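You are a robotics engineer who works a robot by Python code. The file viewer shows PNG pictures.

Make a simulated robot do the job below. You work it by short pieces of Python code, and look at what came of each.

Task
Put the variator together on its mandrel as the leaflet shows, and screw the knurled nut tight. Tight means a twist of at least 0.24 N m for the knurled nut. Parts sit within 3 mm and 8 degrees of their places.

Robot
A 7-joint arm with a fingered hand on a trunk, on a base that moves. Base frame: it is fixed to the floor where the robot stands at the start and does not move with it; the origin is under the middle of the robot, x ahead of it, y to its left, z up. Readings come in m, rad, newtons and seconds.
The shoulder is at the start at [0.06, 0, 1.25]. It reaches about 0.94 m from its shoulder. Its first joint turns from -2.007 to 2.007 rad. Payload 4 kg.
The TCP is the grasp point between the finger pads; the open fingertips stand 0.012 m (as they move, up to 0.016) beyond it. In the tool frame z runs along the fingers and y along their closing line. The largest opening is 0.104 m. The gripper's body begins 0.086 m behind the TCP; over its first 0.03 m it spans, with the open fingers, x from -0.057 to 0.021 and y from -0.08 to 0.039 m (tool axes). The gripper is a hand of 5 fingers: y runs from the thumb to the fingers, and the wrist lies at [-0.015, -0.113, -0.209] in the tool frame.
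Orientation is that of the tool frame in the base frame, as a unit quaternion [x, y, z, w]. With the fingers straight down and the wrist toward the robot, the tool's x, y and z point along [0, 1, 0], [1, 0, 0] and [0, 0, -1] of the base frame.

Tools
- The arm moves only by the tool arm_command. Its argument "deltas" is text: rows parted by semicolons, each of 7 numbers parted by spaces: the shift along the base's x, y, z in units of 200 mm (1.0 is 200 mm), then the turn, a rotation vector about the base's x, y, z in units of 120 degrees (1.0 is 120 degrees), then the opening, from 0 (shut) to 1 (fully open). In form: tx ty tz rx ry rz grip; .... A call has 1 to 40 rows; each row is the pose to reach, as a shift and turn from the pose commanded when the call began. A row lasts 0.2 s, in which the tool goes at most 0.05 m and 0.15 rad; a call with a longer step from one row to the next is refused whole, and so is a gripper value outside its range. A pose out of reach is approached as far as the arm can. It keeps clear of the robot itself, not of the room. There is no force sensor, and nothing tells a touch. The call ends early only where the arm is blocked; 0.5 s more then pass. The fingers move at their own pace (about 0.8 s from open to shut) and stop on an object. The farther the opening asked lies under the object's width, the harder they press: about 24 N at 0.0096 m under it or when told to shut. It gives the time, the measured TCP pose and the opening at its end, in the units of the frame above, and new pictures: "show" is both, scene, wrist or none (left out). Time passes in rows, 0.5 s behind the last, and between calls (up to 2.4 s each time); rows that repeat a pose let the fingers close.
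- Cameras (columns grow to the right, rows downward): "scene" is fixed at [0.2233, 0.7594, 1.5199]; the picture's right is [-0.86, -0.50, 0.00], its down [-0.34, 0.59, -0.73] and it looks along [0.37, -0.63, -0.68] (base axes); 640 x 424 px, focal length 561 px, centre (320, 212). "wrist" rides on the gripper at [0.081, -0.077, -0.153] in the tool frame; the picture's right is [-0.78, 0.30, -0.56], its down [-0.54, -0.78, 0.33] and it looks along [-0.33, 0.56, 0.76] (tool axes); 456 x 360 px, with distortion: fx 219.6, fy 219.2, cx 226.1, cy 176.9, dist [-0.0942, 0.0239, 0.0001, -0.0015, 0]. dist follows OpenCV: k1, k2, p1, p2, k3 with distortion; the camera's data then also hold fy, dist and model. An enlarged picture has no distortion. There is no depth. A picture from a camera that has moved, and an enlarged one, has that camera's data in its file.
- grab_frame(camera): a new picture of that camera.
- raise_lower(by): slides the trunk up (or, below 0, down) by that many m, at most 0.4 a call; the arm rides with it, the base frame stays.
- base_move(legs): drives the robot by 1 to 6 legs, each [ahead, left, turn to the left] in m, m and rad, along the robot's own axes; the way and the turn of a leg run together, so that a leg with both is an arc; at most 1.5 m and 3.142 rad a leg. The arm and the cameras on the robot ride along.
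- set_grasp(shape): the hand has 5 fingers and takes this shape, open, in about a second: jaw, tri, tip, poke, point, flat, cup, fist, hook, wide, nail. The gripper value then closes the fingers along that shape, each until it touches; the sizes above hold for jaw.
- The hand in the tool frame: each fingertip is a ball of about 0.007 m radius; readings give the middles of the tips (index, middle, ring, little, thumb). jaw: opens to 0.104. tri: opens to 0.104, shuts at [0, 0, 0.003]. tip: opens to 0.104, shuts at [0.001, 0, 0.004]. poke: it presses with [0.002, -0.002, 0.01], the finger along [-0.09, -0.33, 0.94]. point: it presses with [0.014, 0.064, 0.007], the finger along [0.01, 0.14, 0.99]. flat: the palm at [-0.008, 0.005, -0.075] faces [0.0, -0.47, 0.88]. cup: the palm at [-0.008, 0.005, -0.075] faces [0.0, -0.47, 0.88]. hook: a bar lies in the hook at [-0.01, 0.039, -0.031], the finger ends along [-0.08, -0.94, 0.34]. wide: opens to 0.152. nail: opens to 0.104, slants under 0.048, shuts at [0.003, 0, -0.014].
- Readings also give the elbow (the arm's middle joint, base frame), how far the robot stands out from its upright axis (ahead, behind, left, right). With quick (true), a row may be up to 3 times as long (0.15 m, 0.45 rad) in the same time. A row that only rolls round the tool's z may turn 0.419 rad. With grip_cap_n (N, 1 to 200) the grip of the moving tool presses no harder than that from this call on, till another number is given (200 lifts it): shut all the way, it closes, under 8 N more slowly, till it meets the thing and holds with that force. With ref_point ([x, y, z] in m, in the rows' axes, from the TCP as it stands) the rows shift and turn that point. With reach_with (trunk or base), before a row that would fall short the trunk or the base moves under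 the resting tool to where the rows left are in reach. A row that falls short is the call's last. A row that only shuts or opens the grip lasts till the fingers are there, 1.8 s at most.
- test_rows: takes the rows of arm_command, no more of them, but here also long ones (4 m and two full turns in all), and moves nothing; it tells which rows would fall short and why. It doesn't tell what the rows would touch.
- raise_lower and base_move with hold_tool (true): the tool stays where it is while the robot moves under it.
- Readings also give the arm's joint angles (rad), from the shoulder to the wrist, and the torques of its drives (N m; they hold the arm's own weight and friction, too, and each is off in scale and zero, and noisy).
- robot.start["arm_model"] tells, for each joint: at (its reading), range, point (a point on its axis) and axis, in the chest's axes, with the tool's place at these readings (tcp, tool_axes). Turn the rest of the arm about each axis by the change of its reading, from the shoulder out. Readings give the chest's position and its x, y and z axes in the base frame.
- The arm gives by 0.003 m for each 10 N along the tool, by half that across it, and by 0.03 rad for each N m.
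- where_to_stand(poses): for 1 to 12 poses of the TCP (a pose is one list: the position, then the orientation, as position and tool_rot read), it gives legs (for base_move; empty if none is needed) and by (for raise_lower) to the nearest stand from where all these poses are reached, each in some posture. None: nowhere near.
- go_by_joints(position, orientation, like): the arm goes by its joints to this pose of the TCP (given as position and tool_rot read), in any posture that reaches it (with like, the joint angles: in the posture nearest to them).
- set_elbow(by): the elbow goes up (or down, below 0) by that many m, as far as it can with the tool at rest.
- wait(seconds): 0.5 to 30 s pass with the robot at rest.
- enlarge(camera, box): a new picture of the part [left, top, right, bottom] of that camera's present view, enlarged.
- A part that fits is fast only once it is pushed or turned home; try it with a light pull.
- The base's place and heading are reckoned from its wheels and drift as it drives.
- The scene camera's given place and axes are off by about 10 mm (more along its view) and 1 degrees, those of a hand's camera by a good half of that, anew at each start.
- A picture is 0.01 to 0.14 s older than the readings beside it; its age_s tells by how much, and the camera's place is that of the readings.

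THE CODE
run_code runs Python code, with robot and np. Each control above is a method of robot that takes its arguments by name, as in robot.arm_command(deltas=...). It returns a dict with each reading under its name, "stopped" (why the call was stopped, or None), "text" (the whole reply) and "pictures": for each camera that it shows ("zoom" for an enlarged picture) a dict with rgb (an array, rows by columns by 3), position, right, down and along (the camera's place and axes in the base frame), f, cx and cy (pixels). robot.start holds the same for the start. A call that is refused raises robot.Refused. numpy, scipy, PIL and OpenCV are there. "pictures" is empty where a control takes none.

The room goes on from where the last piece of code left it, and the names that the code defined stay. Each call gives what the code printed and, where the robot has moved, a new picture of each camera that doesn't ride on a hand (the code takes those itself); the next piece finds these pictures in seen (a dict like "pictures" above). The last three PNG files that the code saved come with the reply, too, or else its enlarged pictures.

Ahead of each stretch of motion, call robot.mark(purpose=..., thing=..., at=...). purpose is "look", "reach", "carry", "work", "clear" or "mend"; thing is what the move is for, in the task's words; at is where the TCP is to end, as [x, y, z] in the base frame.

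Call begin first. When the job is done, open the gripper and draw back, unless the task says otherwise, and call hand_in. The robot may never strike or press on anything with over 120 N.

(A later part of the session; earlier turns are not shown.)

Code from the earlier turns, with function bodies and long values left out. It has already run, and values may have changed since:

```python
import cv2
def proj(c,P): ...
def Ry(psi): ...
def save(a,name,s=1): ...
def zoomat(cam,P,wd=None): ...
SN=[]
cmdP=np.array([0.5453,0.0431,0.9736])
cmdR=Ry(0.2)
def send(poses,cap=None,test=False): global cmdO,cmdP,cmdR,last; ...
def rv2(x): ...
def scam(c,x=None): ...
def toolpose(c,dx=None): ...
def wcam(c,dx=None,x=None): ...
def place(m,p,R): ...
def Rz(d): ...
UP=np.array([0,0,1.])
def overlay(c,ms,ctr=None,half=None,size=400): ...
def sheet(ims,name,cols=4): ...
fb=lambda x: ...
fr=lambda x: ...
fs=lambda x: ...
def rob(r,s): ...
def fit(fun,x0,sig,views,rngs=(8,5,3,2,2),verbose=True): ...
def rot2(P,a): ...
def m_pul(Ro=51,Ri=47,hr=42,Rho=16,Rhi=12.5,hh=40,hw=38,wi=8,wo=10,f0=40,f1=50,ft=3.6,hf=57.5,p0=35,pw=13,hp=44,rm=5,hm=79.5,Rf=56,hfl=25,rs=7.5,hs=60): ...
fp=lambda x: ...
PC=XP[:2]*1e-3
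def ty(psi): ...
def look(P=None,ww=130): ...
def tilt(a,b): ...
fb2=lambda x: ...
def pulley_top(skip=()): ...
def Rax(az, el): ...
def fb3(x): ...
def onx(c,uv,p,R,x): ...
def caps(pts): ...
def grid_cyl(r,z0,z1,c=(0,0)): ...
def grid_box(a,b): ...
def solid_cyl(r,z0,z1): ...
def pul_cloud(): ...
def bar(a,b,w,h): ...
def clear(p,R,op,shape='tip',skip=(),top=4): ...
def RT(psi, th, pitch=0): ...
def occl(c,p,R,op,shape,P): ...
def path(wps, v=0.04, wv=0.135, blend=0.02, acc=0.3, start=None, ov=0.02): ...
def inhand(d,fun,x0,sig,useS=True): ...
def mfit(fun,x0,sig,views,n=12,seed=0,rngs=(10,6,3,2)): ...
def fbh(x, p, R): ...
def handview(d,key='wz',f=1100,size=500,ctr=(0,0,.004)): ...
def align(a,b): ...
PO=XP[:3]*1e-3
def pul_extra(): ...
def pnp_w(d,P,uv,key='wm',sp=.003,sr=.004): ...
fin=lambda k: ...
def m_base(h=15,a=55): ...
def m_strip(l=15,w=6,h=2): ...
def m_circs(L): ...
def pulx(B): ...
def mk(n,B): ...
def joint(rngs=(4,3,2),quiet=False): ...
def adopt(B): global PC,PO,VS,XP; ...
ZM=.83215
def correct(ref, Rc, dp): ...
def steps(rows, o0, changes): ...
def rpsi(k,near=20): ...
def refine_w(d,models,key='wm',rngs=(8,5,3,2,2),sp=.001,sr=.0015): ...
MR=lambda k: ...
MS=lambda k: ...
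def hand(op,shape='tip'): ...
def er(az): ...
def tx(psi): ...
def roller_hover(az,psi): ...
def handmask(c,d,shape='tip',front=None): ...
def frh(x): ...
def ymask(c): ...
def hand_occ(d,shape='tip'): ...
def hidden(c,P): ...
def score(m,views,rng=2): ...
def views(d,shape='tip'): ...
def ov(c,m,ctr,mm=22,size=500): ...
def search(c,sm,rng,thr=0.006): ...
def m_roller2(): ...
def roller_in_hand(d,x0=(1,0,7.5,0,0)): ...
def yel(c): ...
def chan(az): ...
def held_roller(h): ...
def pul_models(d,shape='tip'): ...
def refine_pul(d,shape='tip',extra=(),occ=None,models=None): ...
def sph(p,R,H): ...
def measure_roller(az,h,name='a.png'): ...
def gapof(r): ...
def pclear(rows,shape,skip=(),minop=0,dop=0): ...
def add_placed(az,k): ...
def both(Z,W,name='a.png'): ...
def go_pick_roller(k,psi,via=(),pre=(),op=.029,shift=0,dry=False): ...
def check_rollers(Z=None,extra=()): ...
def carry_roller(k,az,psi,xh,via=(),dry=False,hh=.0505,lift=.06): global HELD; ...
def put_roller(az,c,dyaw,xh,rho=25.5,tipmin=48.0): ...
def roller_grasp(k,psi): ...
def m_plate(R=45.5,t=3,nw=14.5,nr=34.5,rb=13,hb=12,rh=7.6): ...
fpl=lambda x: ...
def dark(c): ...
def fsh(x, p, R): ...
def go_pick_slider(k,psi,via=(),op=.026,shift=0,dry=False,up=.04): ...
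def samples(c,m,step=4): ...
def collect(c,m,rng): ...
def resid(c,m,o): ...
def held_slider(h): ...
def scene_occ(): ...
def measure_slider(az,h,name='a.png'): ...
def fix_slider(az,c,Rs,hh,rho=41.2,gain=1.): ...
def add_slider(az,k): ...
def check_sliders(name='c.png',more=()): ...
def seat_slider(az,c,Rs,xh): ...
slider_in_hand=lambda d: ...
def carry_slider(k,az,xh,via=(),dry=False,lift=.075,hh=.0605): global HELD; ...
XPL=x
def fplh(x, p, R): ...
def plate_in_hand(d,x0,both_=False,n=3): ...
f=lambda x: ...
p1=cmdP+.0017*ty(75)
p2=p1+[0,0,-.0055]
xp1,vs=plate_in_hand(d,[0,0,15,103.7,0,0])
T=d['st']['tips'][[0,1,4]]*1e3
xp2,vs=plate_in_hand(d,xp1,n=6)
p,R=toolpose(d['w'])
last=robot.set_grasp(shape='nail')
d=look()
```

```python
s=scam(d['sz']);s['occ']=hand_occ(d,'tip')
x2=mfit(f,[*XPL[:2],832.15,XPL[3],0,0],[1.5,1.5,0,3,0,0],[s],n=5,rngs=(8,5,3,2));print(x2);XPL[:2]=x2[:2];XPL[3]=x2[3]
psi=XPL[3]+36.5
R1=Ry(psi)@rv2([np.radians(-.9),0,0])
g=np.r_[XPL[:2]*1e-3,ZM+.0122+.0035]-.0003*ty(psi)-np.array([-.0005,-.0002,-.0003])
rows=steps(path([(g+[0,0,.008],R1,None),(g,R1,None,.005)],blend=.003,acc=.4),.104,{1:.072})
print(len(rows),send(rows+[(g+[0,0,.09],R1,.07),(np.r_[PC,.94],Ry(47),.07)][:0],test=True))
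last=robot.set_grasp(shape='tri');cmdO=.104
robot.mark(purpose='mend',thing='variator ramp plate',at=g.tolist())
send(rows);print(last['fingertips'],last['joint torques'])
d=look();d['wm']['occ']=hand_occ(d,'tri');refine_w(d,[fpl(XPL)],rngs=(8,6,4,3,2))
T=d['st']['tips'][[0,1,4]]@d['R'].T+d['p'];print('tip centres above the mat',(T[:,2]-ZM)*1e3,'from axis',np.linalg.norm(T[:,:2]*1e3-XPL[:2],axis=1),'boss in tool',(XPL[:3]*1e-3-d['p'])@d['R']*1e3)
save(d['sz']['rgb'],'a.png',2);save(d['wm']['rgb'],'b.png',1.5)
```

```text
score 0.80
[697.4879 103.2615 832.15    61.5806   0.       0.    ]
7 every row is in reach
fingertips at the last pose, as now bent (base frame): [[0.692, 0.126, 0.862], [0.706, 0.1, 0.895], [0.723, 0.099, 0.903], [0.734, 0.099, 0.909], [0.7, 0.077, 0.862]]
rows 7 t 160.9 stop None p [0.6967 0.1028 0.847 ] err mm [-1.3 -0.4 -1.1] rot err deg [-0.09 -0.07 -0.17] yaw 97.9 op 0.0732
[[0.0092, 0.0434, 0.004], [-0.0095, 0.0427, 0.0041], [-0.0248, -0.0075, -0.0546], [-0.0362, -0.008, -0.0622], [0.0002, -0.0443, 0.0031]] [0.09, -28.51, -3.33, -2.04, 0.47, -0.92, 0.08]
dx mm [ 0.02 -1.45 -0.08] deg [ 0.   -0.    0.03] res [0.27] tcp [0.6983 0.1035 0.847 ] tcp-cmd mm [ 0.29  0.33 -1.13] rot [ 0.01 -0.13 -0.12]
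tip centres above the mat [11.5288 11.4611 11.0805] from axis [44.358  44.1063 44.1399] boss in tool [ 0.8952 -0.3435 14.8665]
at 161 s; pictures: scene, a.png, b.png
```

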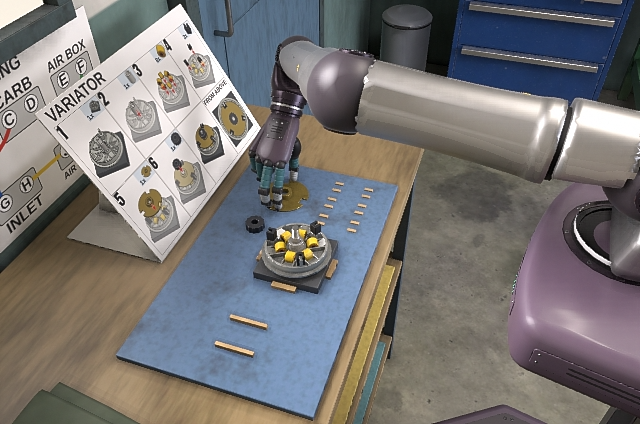

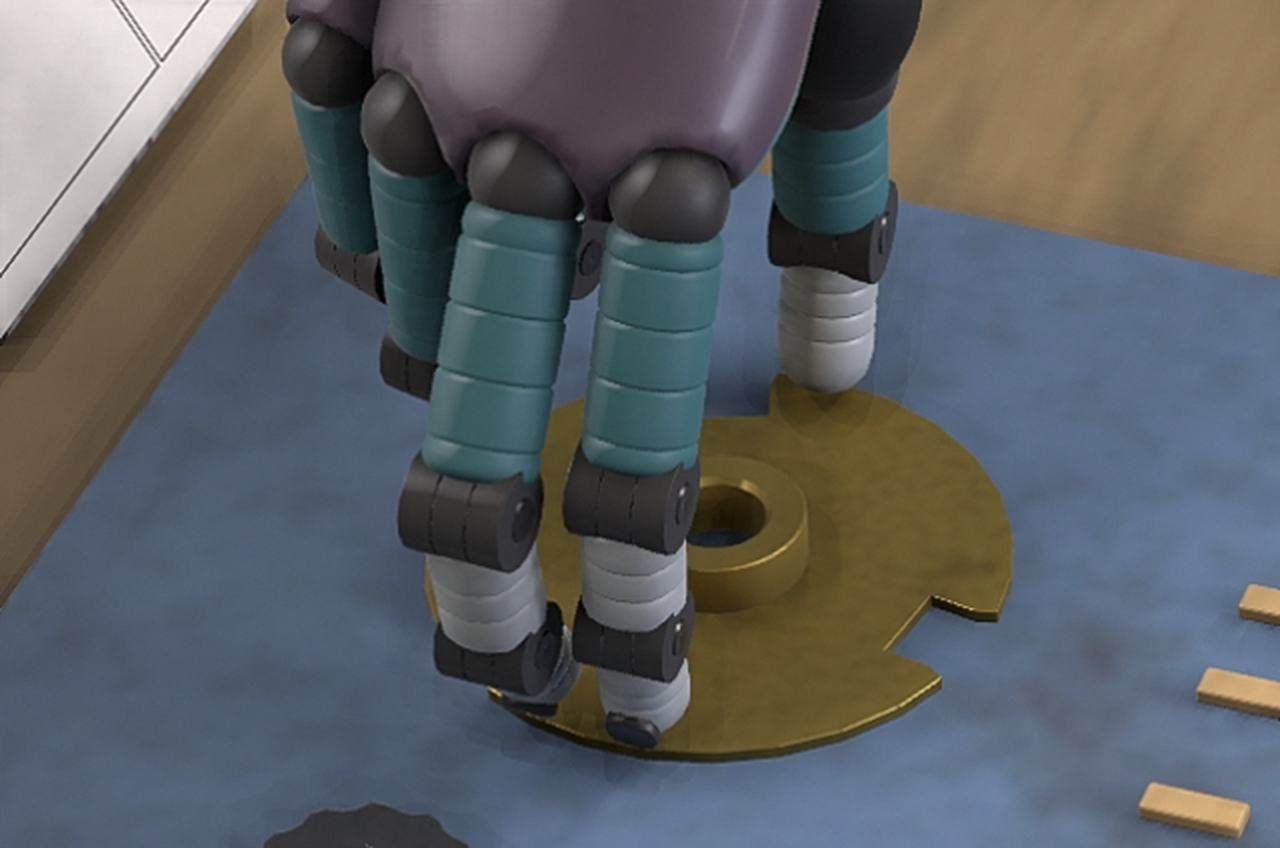

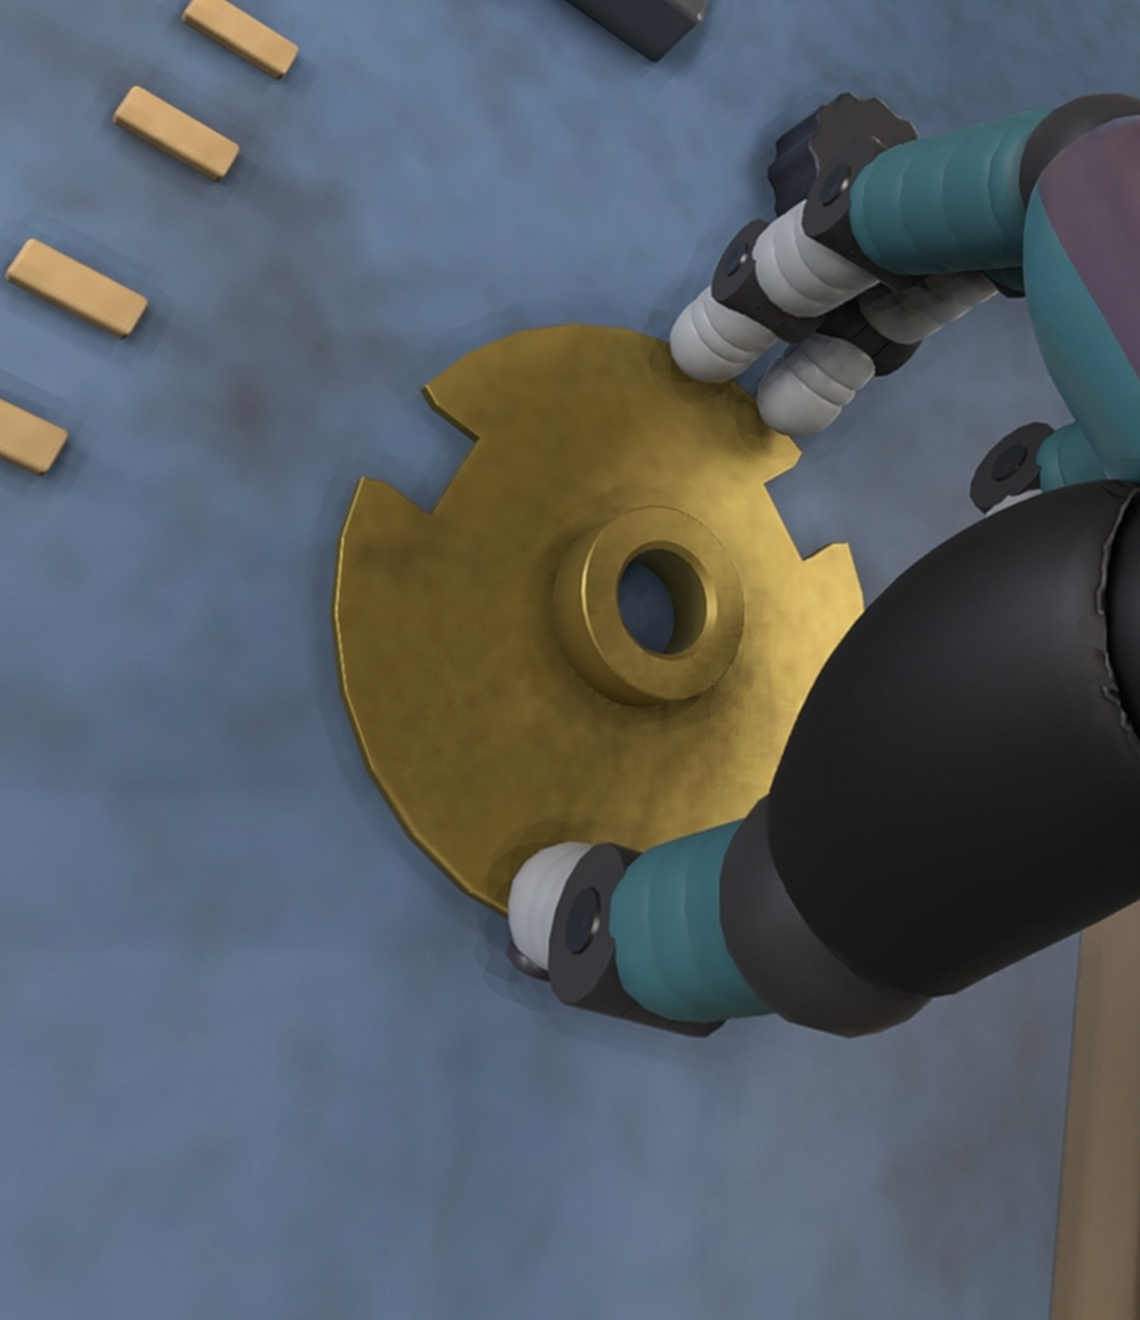

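```python
def draw_tips(c,d,alphas,s=4,half=70,idx=(0,1,4),a_c=2.3,rad=8.2):
    p,R=toolpose(d['w'],d.get('dx'));ims=[]
    for i,al in zip(idx,alphas):
        T=d['st']['tips'][i];sg=-1 if i<4 else 1;al=np.radians(al)
        ax=np.array([0,sg*np.sin(al),np.cos(al)]);bk=np.array([0,-sg*np.cos(al),np.sin(al)])
        ctr=p+R@T;k=500/(2*.014*c['f']/((ctr-c['position'])@c['along']));u0=proj(c,ctr)[0]
        A=np.array([[k,0,250-k*u0[0]],[0,k,250-k*u0[1]]]);im=cv2.warpAffine((255*(c['rgb']/255.)**.6).astype(np.uint8),A,(500,500),flags=cv2.INTER_CUBIC)
        t=np.linspace(0,6.283,40)
        N=T+(ax*a_c+bk*rad+np.outer(np.cos(t),[4.4,0,0])+np.outer(np.sin(t),ax*4.3))*1e-3
        v=ctr-c['position'];v/=np.linalg.norm(v);e1=np.cross(v,UP);e1/=np.linalg.norm(e1);e2=np.cross(v,e1)
        for P,col in((p+N@R.T,(255,0,0)),(ctr+.007*(np.outer(np.cos(t),e1)+np.outer(np.sin(t),e2)),(0,255,0))):
            for u in proj(c,P)@A[:,:2].T+A[:,2]:cv2.circle(im,(int(u[0]),int(u[1])),2,col,-1)
        ims.append(im)
    return ims
wt=zoomat('wrist',d['p']+d['R']@d['st']['tips'][4],76)
sheet(draw_tips(scam(d['sz']),d,(14,14,12))+draw_tips(wcam(wt,d['dx']),d,(12,),idx=(4,))+draw_tips(scam(SN[1]['sz']),SN[1],(13,12),idx=(0,4)),'a.png',3)
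```

```text
at 161 s; pictures: a.png
```

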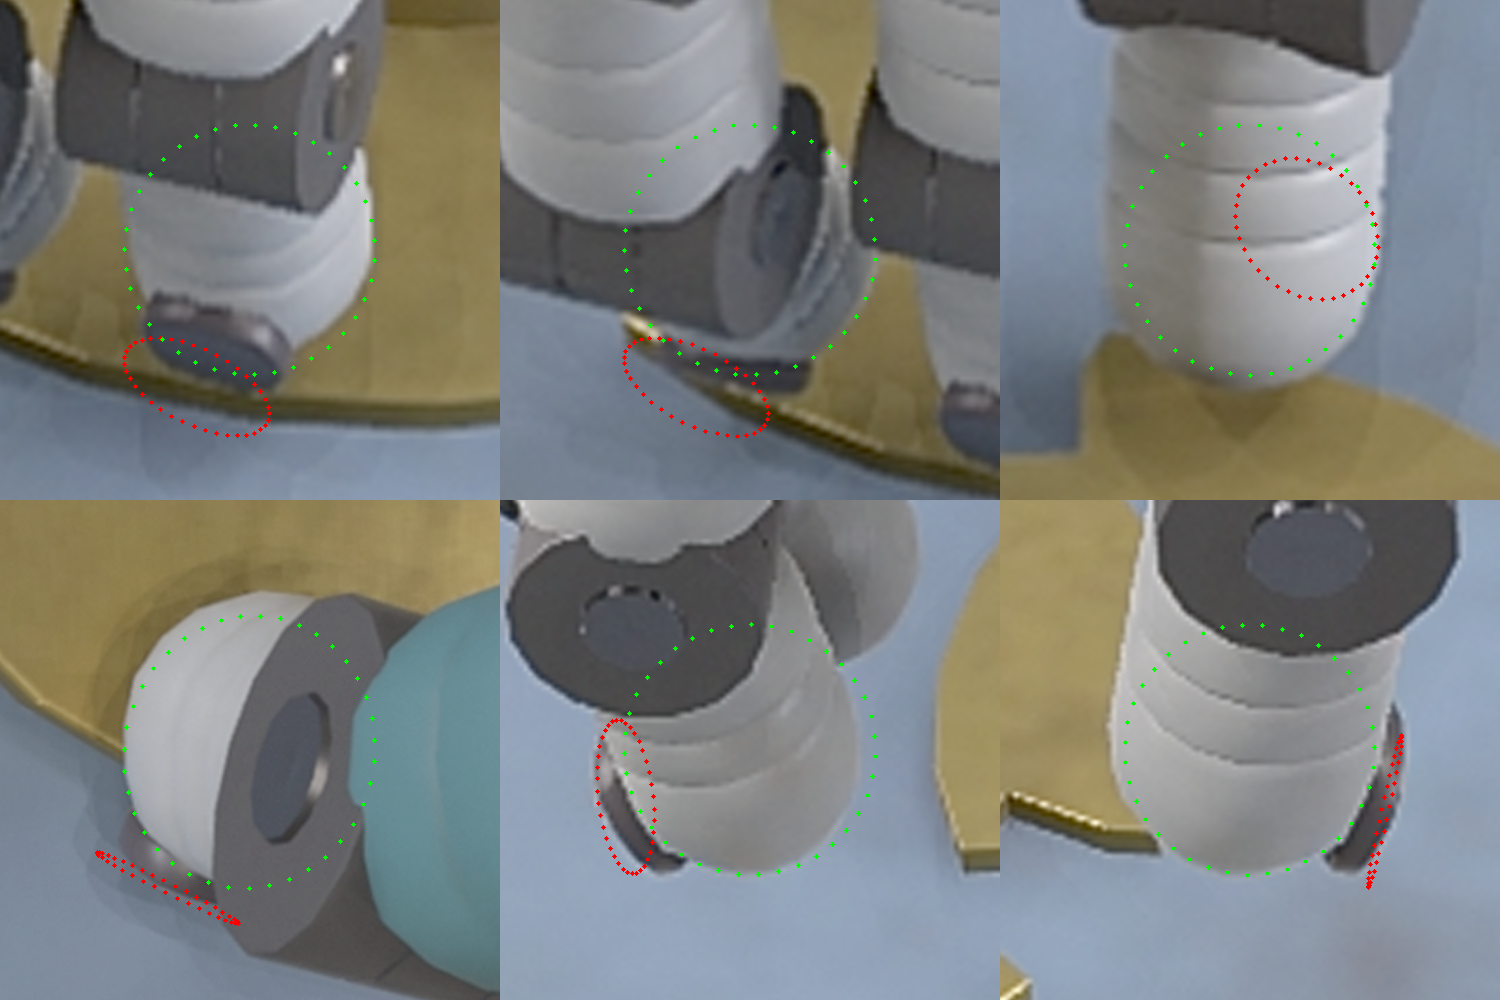

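```python
p1=cmdP+.0006*tx(psi)+.0002*ty(psi);p2=p1+[0,0,-.0052]
send([(p1,cmdR,.069),(p1+[0,0,-.0025],cmdR,.069),(p2,cmdR,.069),(p2,cmdR,.069),(p2,cmdR,0)],cap=200);print(last['fingertips'],last['joint torques'])
d=look();xp1,vs=plate_in_hand(d,[0,0,11.5,psi+90-XPL[3],0,0]);print(xp1)
T=d['st']['tips'][[0,1,4]]*1e3;print('tips over plate underside',xp1[2]-T[:,2],'from axis',np.linalg.norm(T[:,:2]-xp1[:2],axis=1))
save(d['sz']['rgb'],'a.png',2);save(d['wm']['rgb'],'b.png',1.5)
```

```text
rows 5 t 162.8 stop None p [0.6971 0.1032 0.8453] err mm [-0.3 -0.1  2.4] rot err deg [-0.43 -0.21 -0.29] yaw 97.8 op 0.0591
[[0.0082, 0.0315, 0.0039], [-0.0085, 0.0342, 0.0038], [-0.0248, -0.0075, -0.0546], [-0.037, -0.0082, -0.0625], [0.001, -0.0419, 0.0033]] [-0.01, -23.09, -2.24, -0.67, 0.21, 0.4, -0.16]
   score 0.73
[  0.351   -0.3273  13.3005 126.6019   0.5813   0.1018]
tips over plate underside [ 9.4005  9.5005 10.0005] from axis [32.7809 35.6438 41.5777]
at 163 s; pictures: scene, a.png, b.png
```

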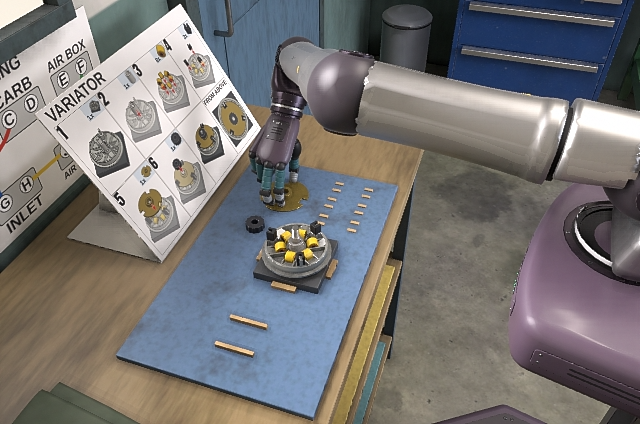

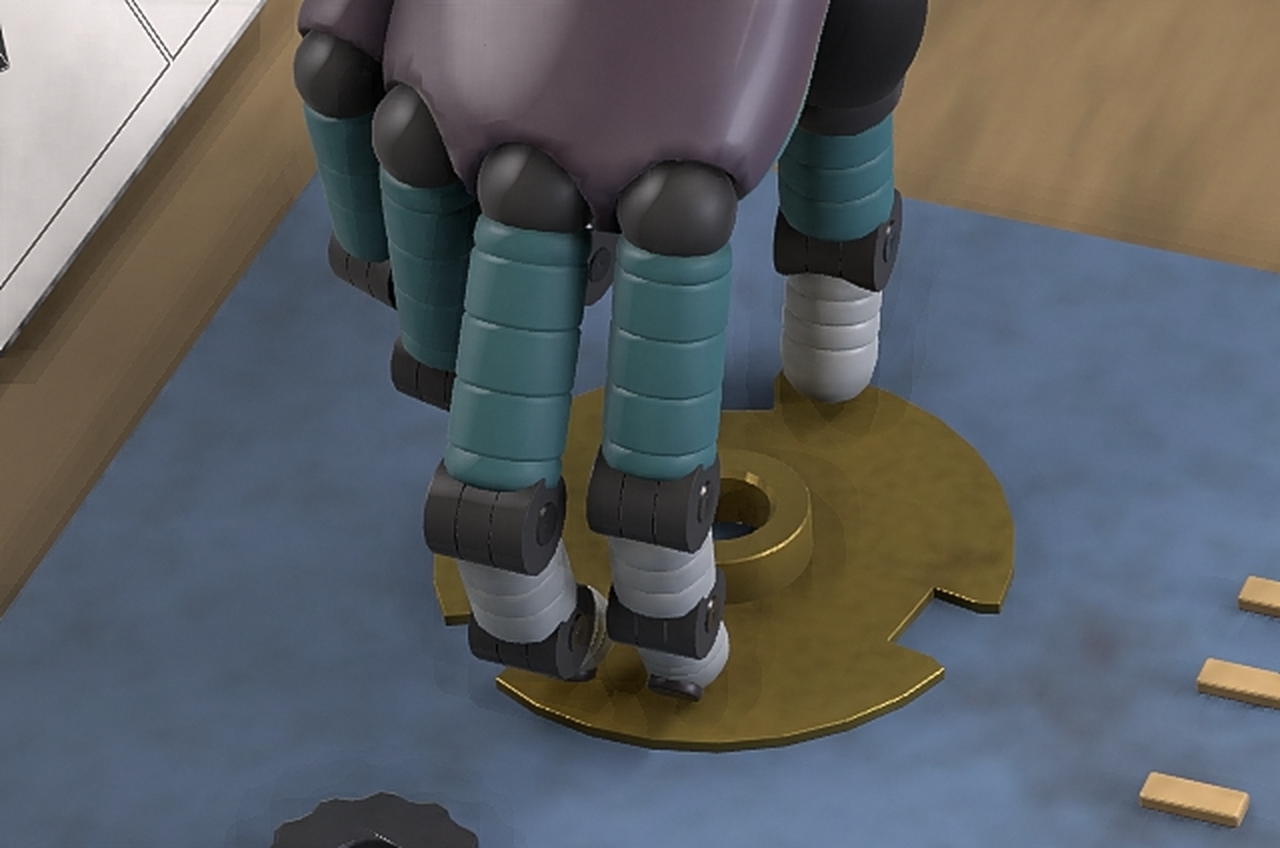

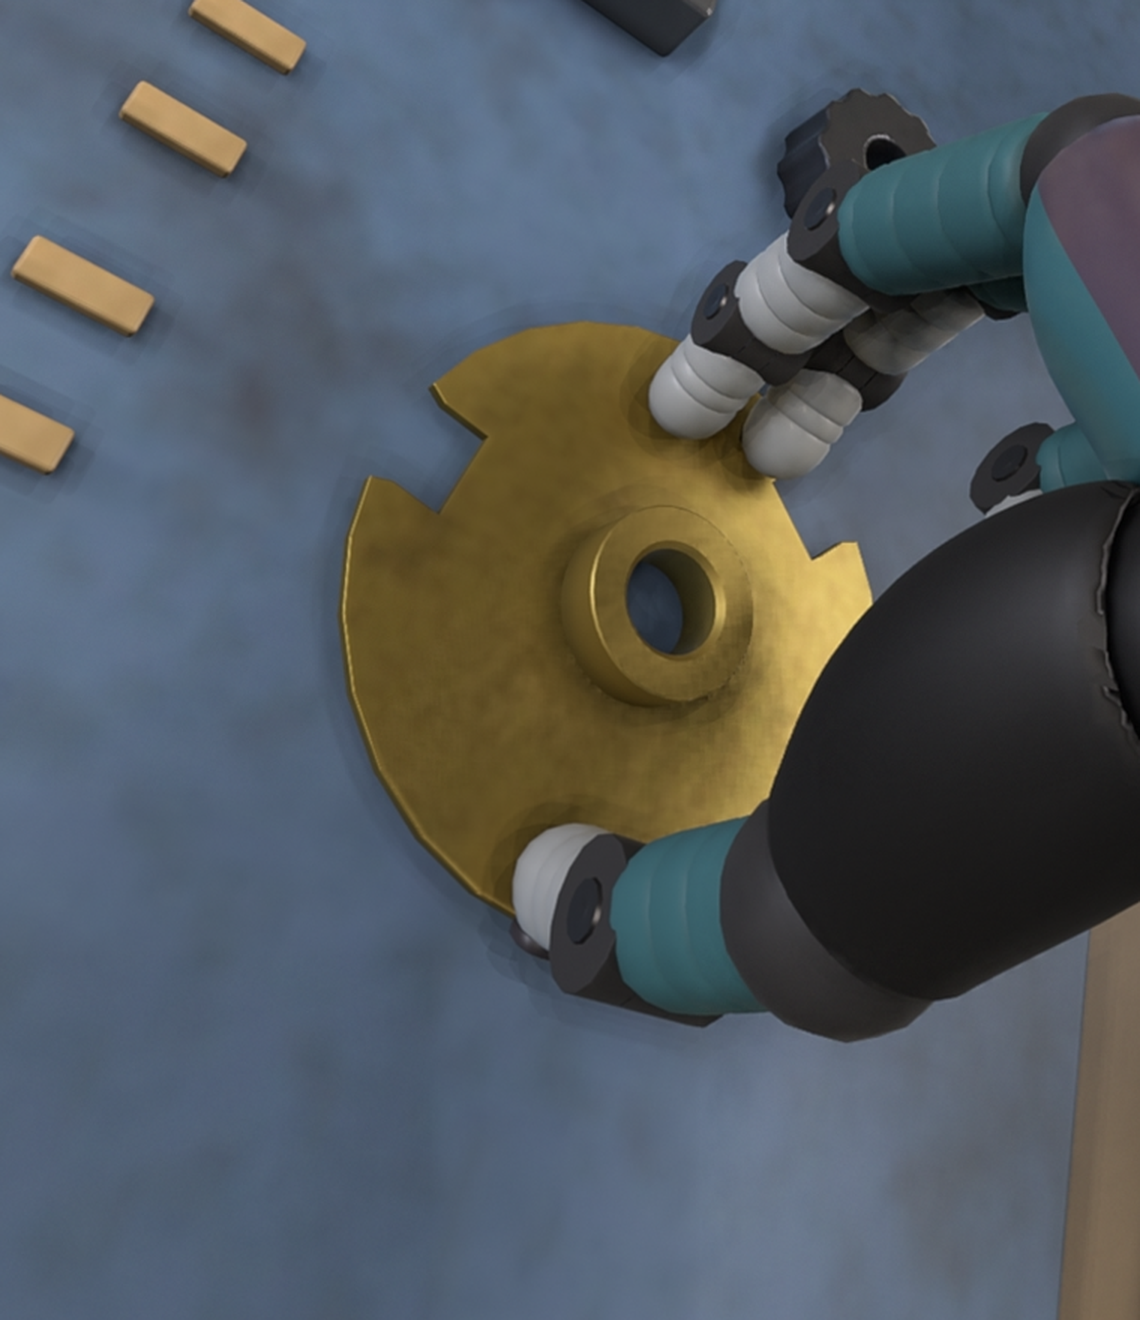

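```python
robot.mark(purpose='mend',thing='variator ramp plate',at=(XPL[:3]*1e-3+[0,0,.012]).tolist())
send([(cmdP+[0,0,.004],cmdR,.066),(cmdP+[0,0,.016],cmdR,.08)])
last=robot.set_grasp(shape='nail');cmdO=.104
for o in(.078,.060):
    send([(cmdP,cmdR,o)]);print(o,last['fingertips'])
    if last['fingertips'][0][2]<-.004:break
d=look();save(d['sz']['rgb'],'a.png',2);save(d['wm']['rgb'],'b.png',1.2)
```

```text
rows 2 t 163.8 stop None p [0.6968 0.1035 0.8581] err mm [-0.6  0.2 -0.8] rot err deg [ 0.02 -0.06 -0.06] yaw 98.0 op 0.0802
rows 1 t 166.1 stop None p [0.6967 0.1031 0.857 ] err mm [-0.7 -0.2 -1.9] rot err deg [ 0.03 -0.17 -0.29] yaw 97.8 op 0.0777
0.078 [[-0.0001, 0.0456, 0.0038], [-0.009, -0.0037, -0.0473], [-0.0248, -0.0075, -0.0546], [-0.0362, -0.0081, -0.0625], [0.0002, -0.0465, 0.0035]]
rows 1 t 167.2 stop None p [0.6967 0.1031 0.8569] err mm [-0.7 -0.2 -2. ] rot err deg [ 0.03 -0.17 -0.29] yaw 97.8 op 0.0602
0.06 [[0.0, 0.0378, -0.005], [-0.009, -0.0037, -0.0473], [-0.0248, -0.0075, -0.0546], [-0.0362, -0.0081, -0.0625], [-0.001, -0.0376, -0.0047]]
at 167 s; pictures: scene, a.png, b.png
```

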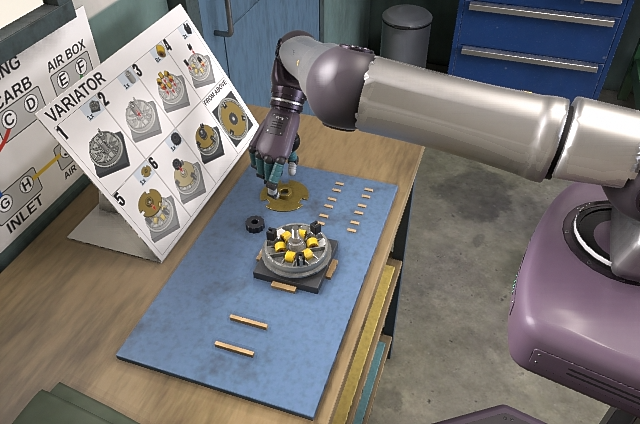

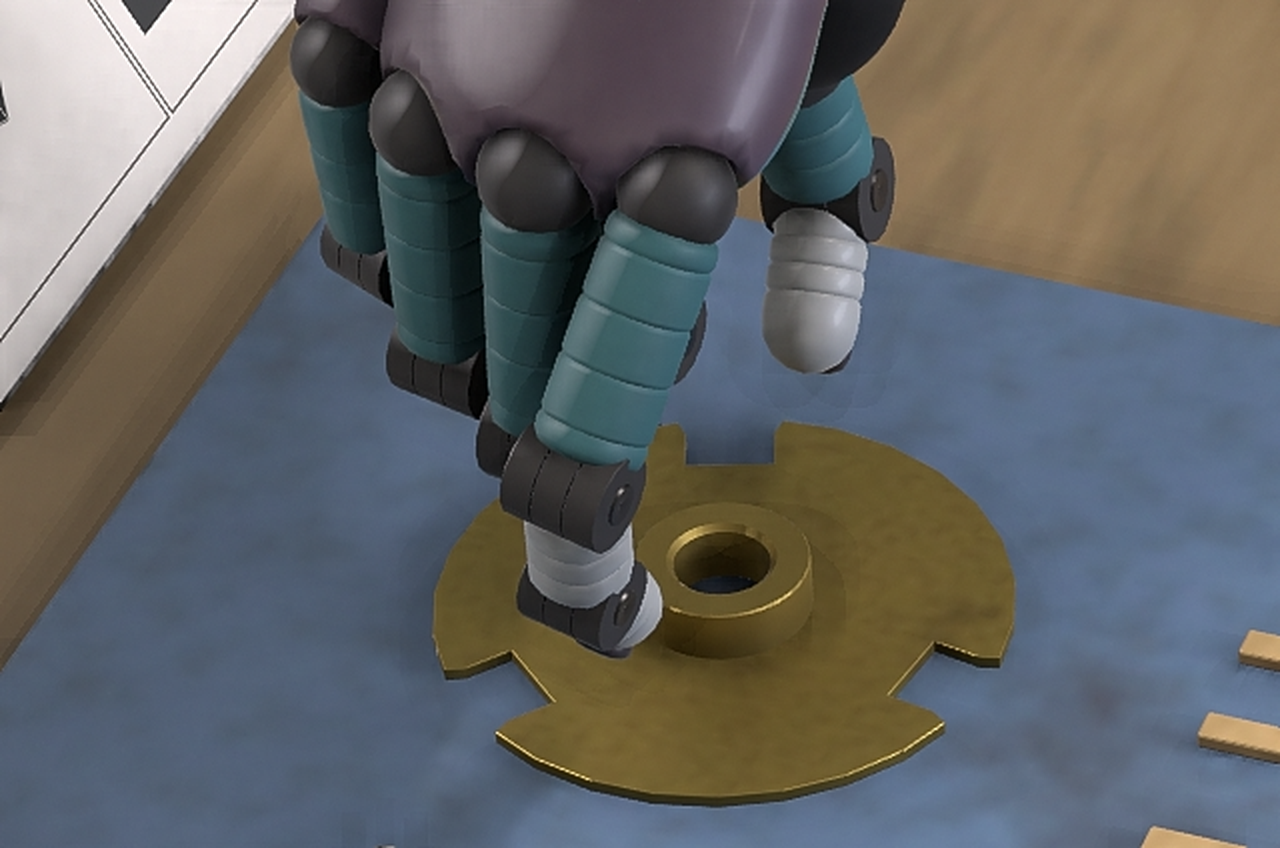

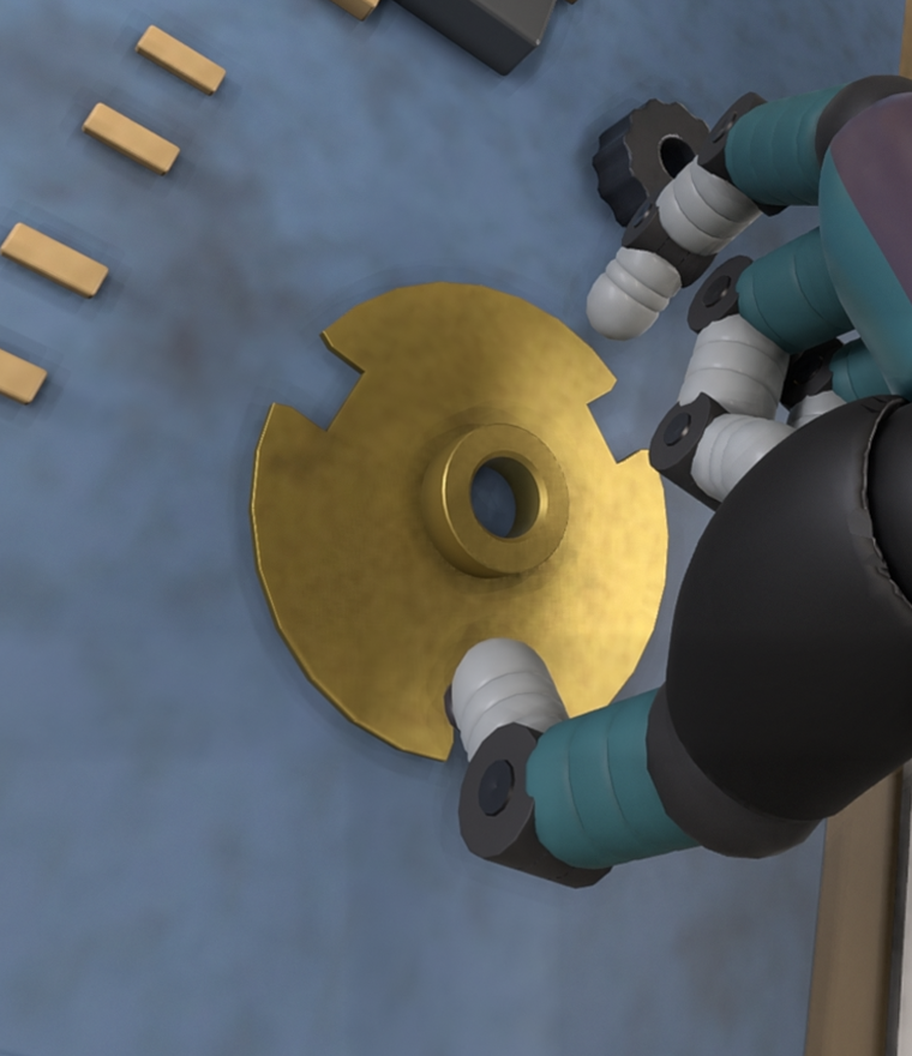

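```python
s=scam(d['sz']);s['occ']=hand_occ(d,'tip')
x2=mfit(f,[*XPL[:2],832.15,XPL[3],0,0],[1.5,1.5,0,3,0,0],[s],n=5,rngs=(8,5,3,2));print(x2);XPL[:2]=x2[:2];XPL[3]=x2[3]
last=robot.set_grasp(shape='tri');cmdO=.104
R1=Ry(psi)@rv2([np.radians(-1.0),0,0])
g=np.r_[XPL[:2]*1e-3,.8425]-.0009*ty(psi)-np.array([.0002,.0003,0])
robot.mark(purpose='mend',thing='variator ramp plate',at=g.tolist())
send([(g+[0,0,.015],R1,.0255),(g+[0,0,.0135],R1,.0255),(g+[0,0,.012],R1,.0255),(g+[0,0,.0105],R1,.0255)]);print(last['fingertips'],gapof(last))
d=look();d['wm']['occ']=hand_occ(d,'tri');refine_w(d,[fpl(XPL)],rngs=(8,6,4,3,2))
T=d['st']['tips'][[0,1,4]]@d['R'].T+d['p'];print('tip centres above the mat',(T[:,2]-ZM)*1e3,'from axis',np.linalg.norm(T[:,:2]*1e3-XPL[:2],axis=1),'boss in tool',(XPL[:3]*1e-3-d['p'])@d['R']*1e3)
```

```text
score 0.82
[697.482  103.2524 832.15    61.5753   0.       0.    ]
rows 4 t 169.6 stop None p [0.6964 0.1009 0.8528] err mm [-1.  -1.2 -0.2] rot err deg [-0.18 -0.2  -0.29] yaw 97.8 op 0.0278
[[0.009, 0.0194, 0.0039], [-0.0077, 0.0204, 0.0044], [-0.0248, -0.0075, -0.0546], [-0.0362, -0.0081, -0.0625], [0.0002, -0.0222, 0.0031]] 0.0276
dx mm [-0.14 -0.25  0.48] deg [0.   0.01 0.  ] res [0.4] tcp [0.6977 0.1026 0.8521] tcp-cmd mm [ 0.31  0.52 -0.86] rot [-0.13 -0.16 -0.12]
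tip centres above the mat [16.3532 15.9099 16.5619] from axis [20.7429 21.266  22.8492] boss in tool [ 0.1866  0.4025 19.997 ]
at 170 s; pictures: scene, 873_zoom.png, 874_zoom.png, 875_zoom.png
```

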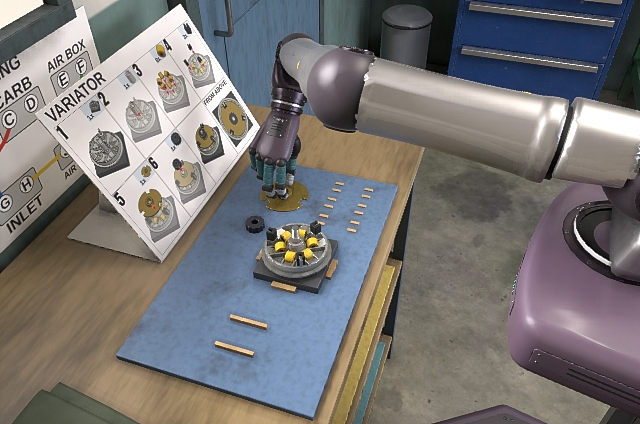

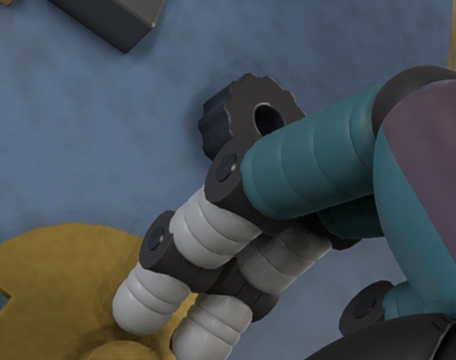

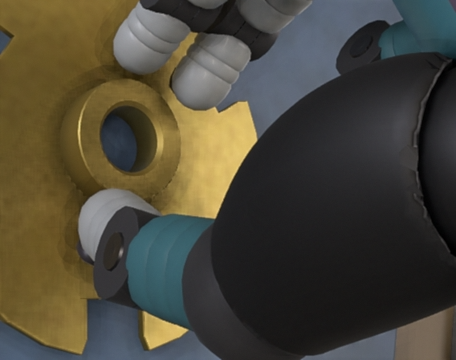

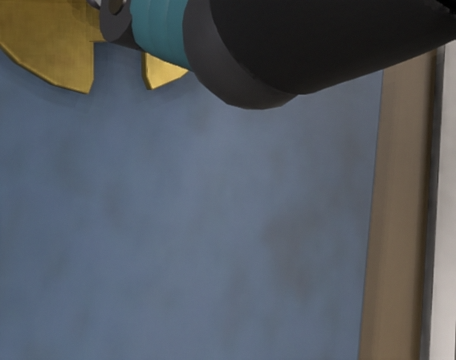

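```python
p2=g+.0005*ty(psi)+[0,0,-.0003]
send([(p2+[0,0,.007],R1,.0255),(p2+[0,0,.003],R1,.0255),(p2,R1,.0255),(p2,R1,.0255),(p2,R1,0)],cap=200);print(last['fingertips'],last['joint torques'])
d=look();xp1,vs=plate_in_hand(d,[0,0,13.5,psi+90-XPL[3],0,0]);print(xp1)
T=d['st']['tips'][[0,1,4]]*1e3;print('tips over plate underside',xp1[2]-T[:,2],'from axis',np.linalg.norm(T[:,:2]-xp1[:2],axis=1))
both(d['sz'],d['wz'])
```

```text
rows 5 t 171.2 stop None p [0.6956 0.1012 0.8456] err mm [-1.7 -1.4  3.4] rot err deg [-0.42 -0.1  -0.29] yaw 97.8 op 0.0222
[[0.0087, 0.0155, 0.0035], [-0.0087, 0.0158, 0.0033], [-0.0253, -0.0077, -0.0577], [-0.0358, -0.0085, -0.0637], [0.0003, -0.0182, 0.002]] [0.02, -22.19, -1.8, -1.45, 0.2, 0.19, -0.14]
   score 0.74
[ -0.2394   0.6327  13.8477 126.5986   0.5347  -0.1104]
tips over plate underside [10.3477 10.5477 11.8477] from axis [17.3479 17.3675 18.8404]
at 171 s; pictures: scene, a.png
```

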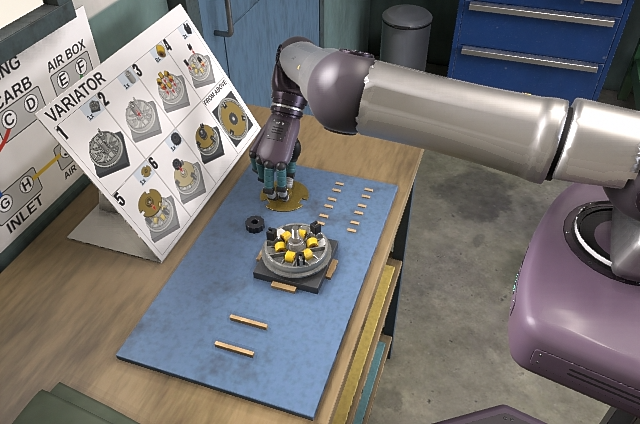

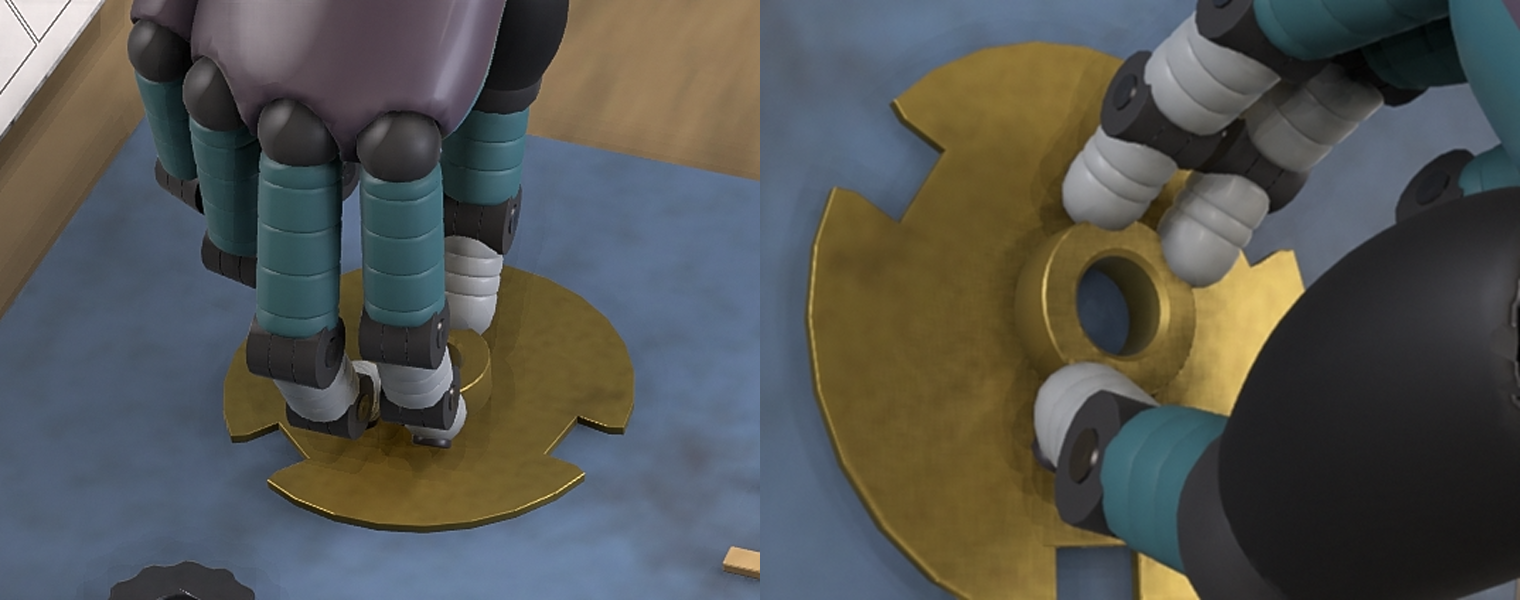

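```python
robot.mark(purpose='carry',thing='variator ramp plate',at=(PO+[0,0,.066]).tolist())
send(path([(cmdP+[0,0,.013],None,0,.004)]));print(last['fingertips'],last['joint torques'])
d=look();xp2,vs=plate_in_hand(d,xp1,n=4);print(xp2);both(d['sz'],d['wz'])
p,R=toolpose(d['w']);print(fplh(xp2,p,R)[1])
```

```text
rows 4 t 172.7 stop None p [0.6964 0.1031 0.8544] err mm [-0.9  0.5 -0.8] rot err deg [-0.08  0.04 -0.28] yaw 97.8 op 0.0133
[[0.0076, 0.0111, 0.0029], [-0.0091, 0.0142, 0.0038], [-0.025, -0.0039, -0.0664], [-0.0364, -0.0053, -0.0711], [0.0006, -0.0105, 0.0009]] [0.64, -30.38, -3.79, -2.11, 0.44, -1.29, 0.01]
   score 0.34
[  0.6479  -1.2079  11.4486 125.6922   0.878    1.7297]
[0.6939 0.1016 0.8425]
at 173 s; pictures: scene, a.png
```

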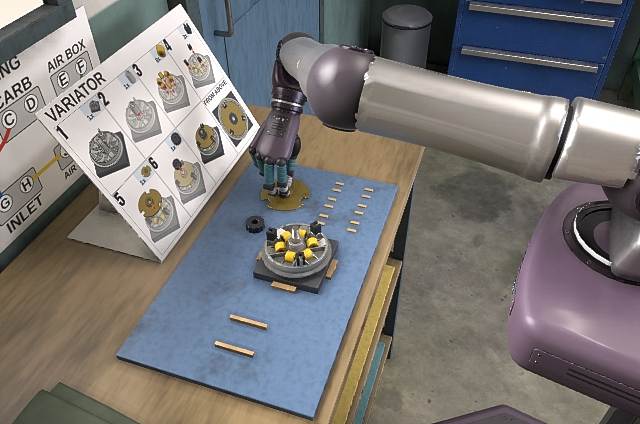

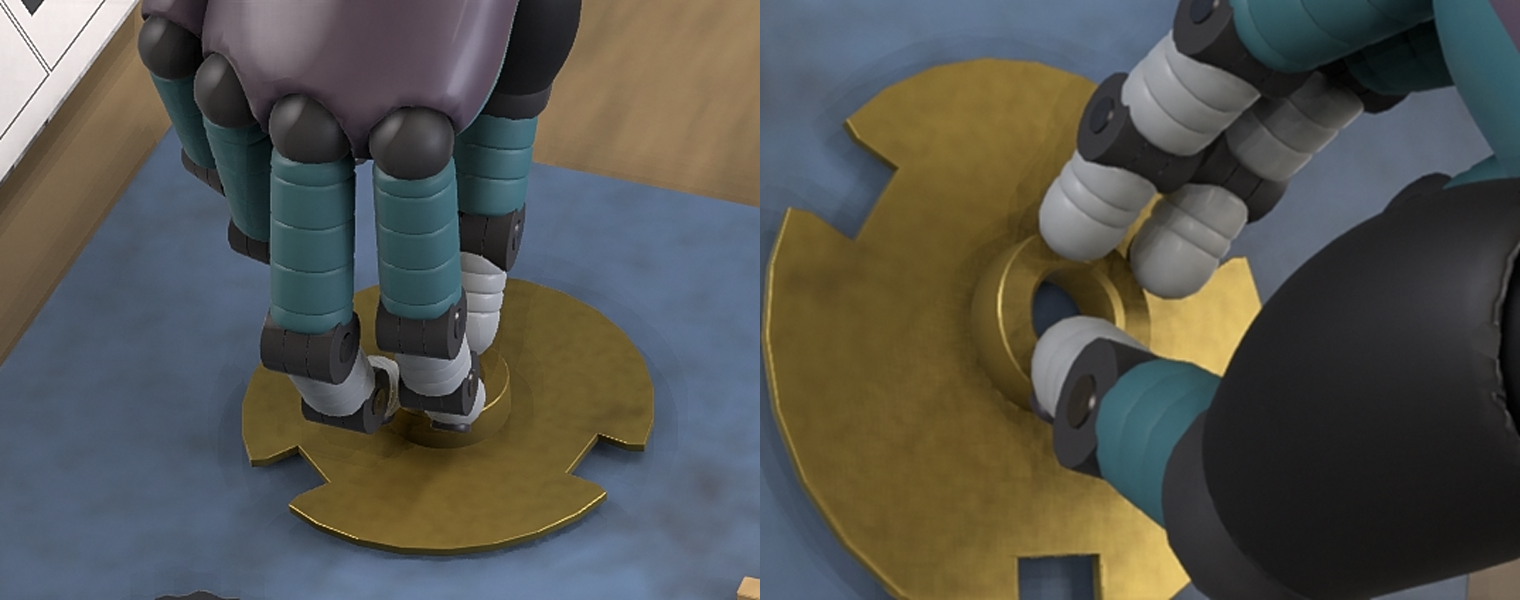

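```python
fP=lambda x:place(m_plate(*XPL[4:]),x[:3]*1e-3,tilt(x[4],x[5])@Rz(x[3]))
o=hand_occ(d,'tri');s=scam(d['sz']);s['occ']=o;w=wcam(d['wm']);w['occ']=o
for z0 in(832.2,835,838):
    x=mfit(fP,[*XPL[:2],z0,61.5,0,0],[1.5,1.5,1.2,2,1.5,1.5],[s,w],n=6,rngs=(8,5,3,2));print(x)
x2=mfit(fP,[*XPL[:2],832.15,61.5,0,0],[1.5,1.5,0,3,0,0],[s],n=5,rngs=(8,5,3,2));print(x2)
sheet([overlay(s,fP(x),size=600),overlay(w,fP(x),size=600),overlay(s,fP(x2),size=600)],'a.png',3)
```

```text
score 0.51
[696.5242 101.8773 834.4582  62.6601  -1.2608  -0.3852]
   score 0.49
[696.2799 102.1753 834.825   62.4765  -1.3262  -0.2996]
   score 0.52
[696.5518 101.9819 834.7     62.8629  -1.4611  -0.6343]
   score 0.60
[697.6194 100.6584 832.15    62.0941   0.       0.    ]
at 173 s; pictures: a.png
```

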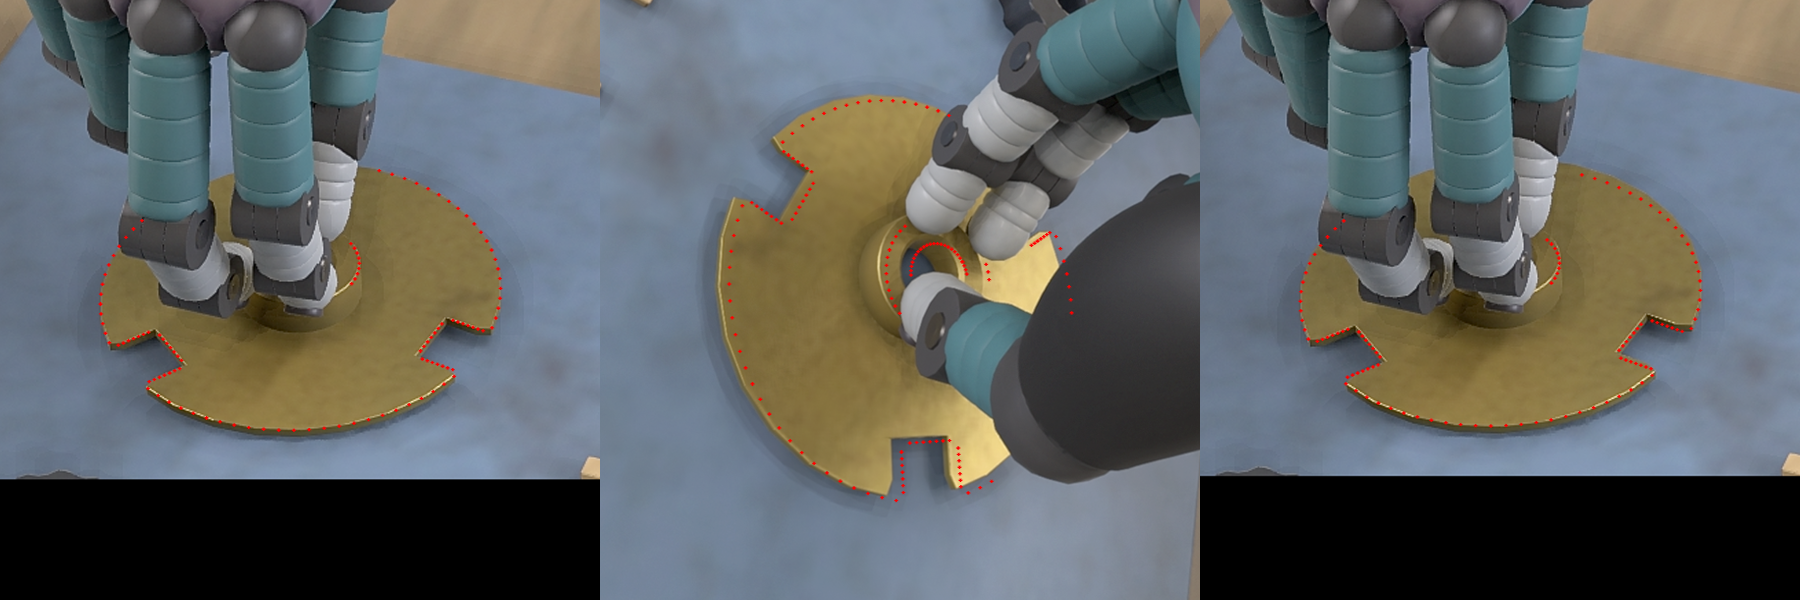

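```python
import inspect
d=look([0.6973,0.1026,0.838])
save(d['sz']['rgb'],'a.png') if False else None
from PIL import Image
Image.fromarray(d['sz']['rgb']).resize((1280,848),Image.BICUBIC).save('a.png')
Image.fromarray(d['wm']['rgb']).save('b.png')
Image.fromarray(robot.grab_frame(camera='scene')['pictures']['scene']['rgb']).resize((1280,848),Image.BICUBIC).save('c.png')
print(d['wm']['rgb'].shape)
```

```text
(880, 760, 3)
at 173 s; pictures: a.png, b.png, c.png
```

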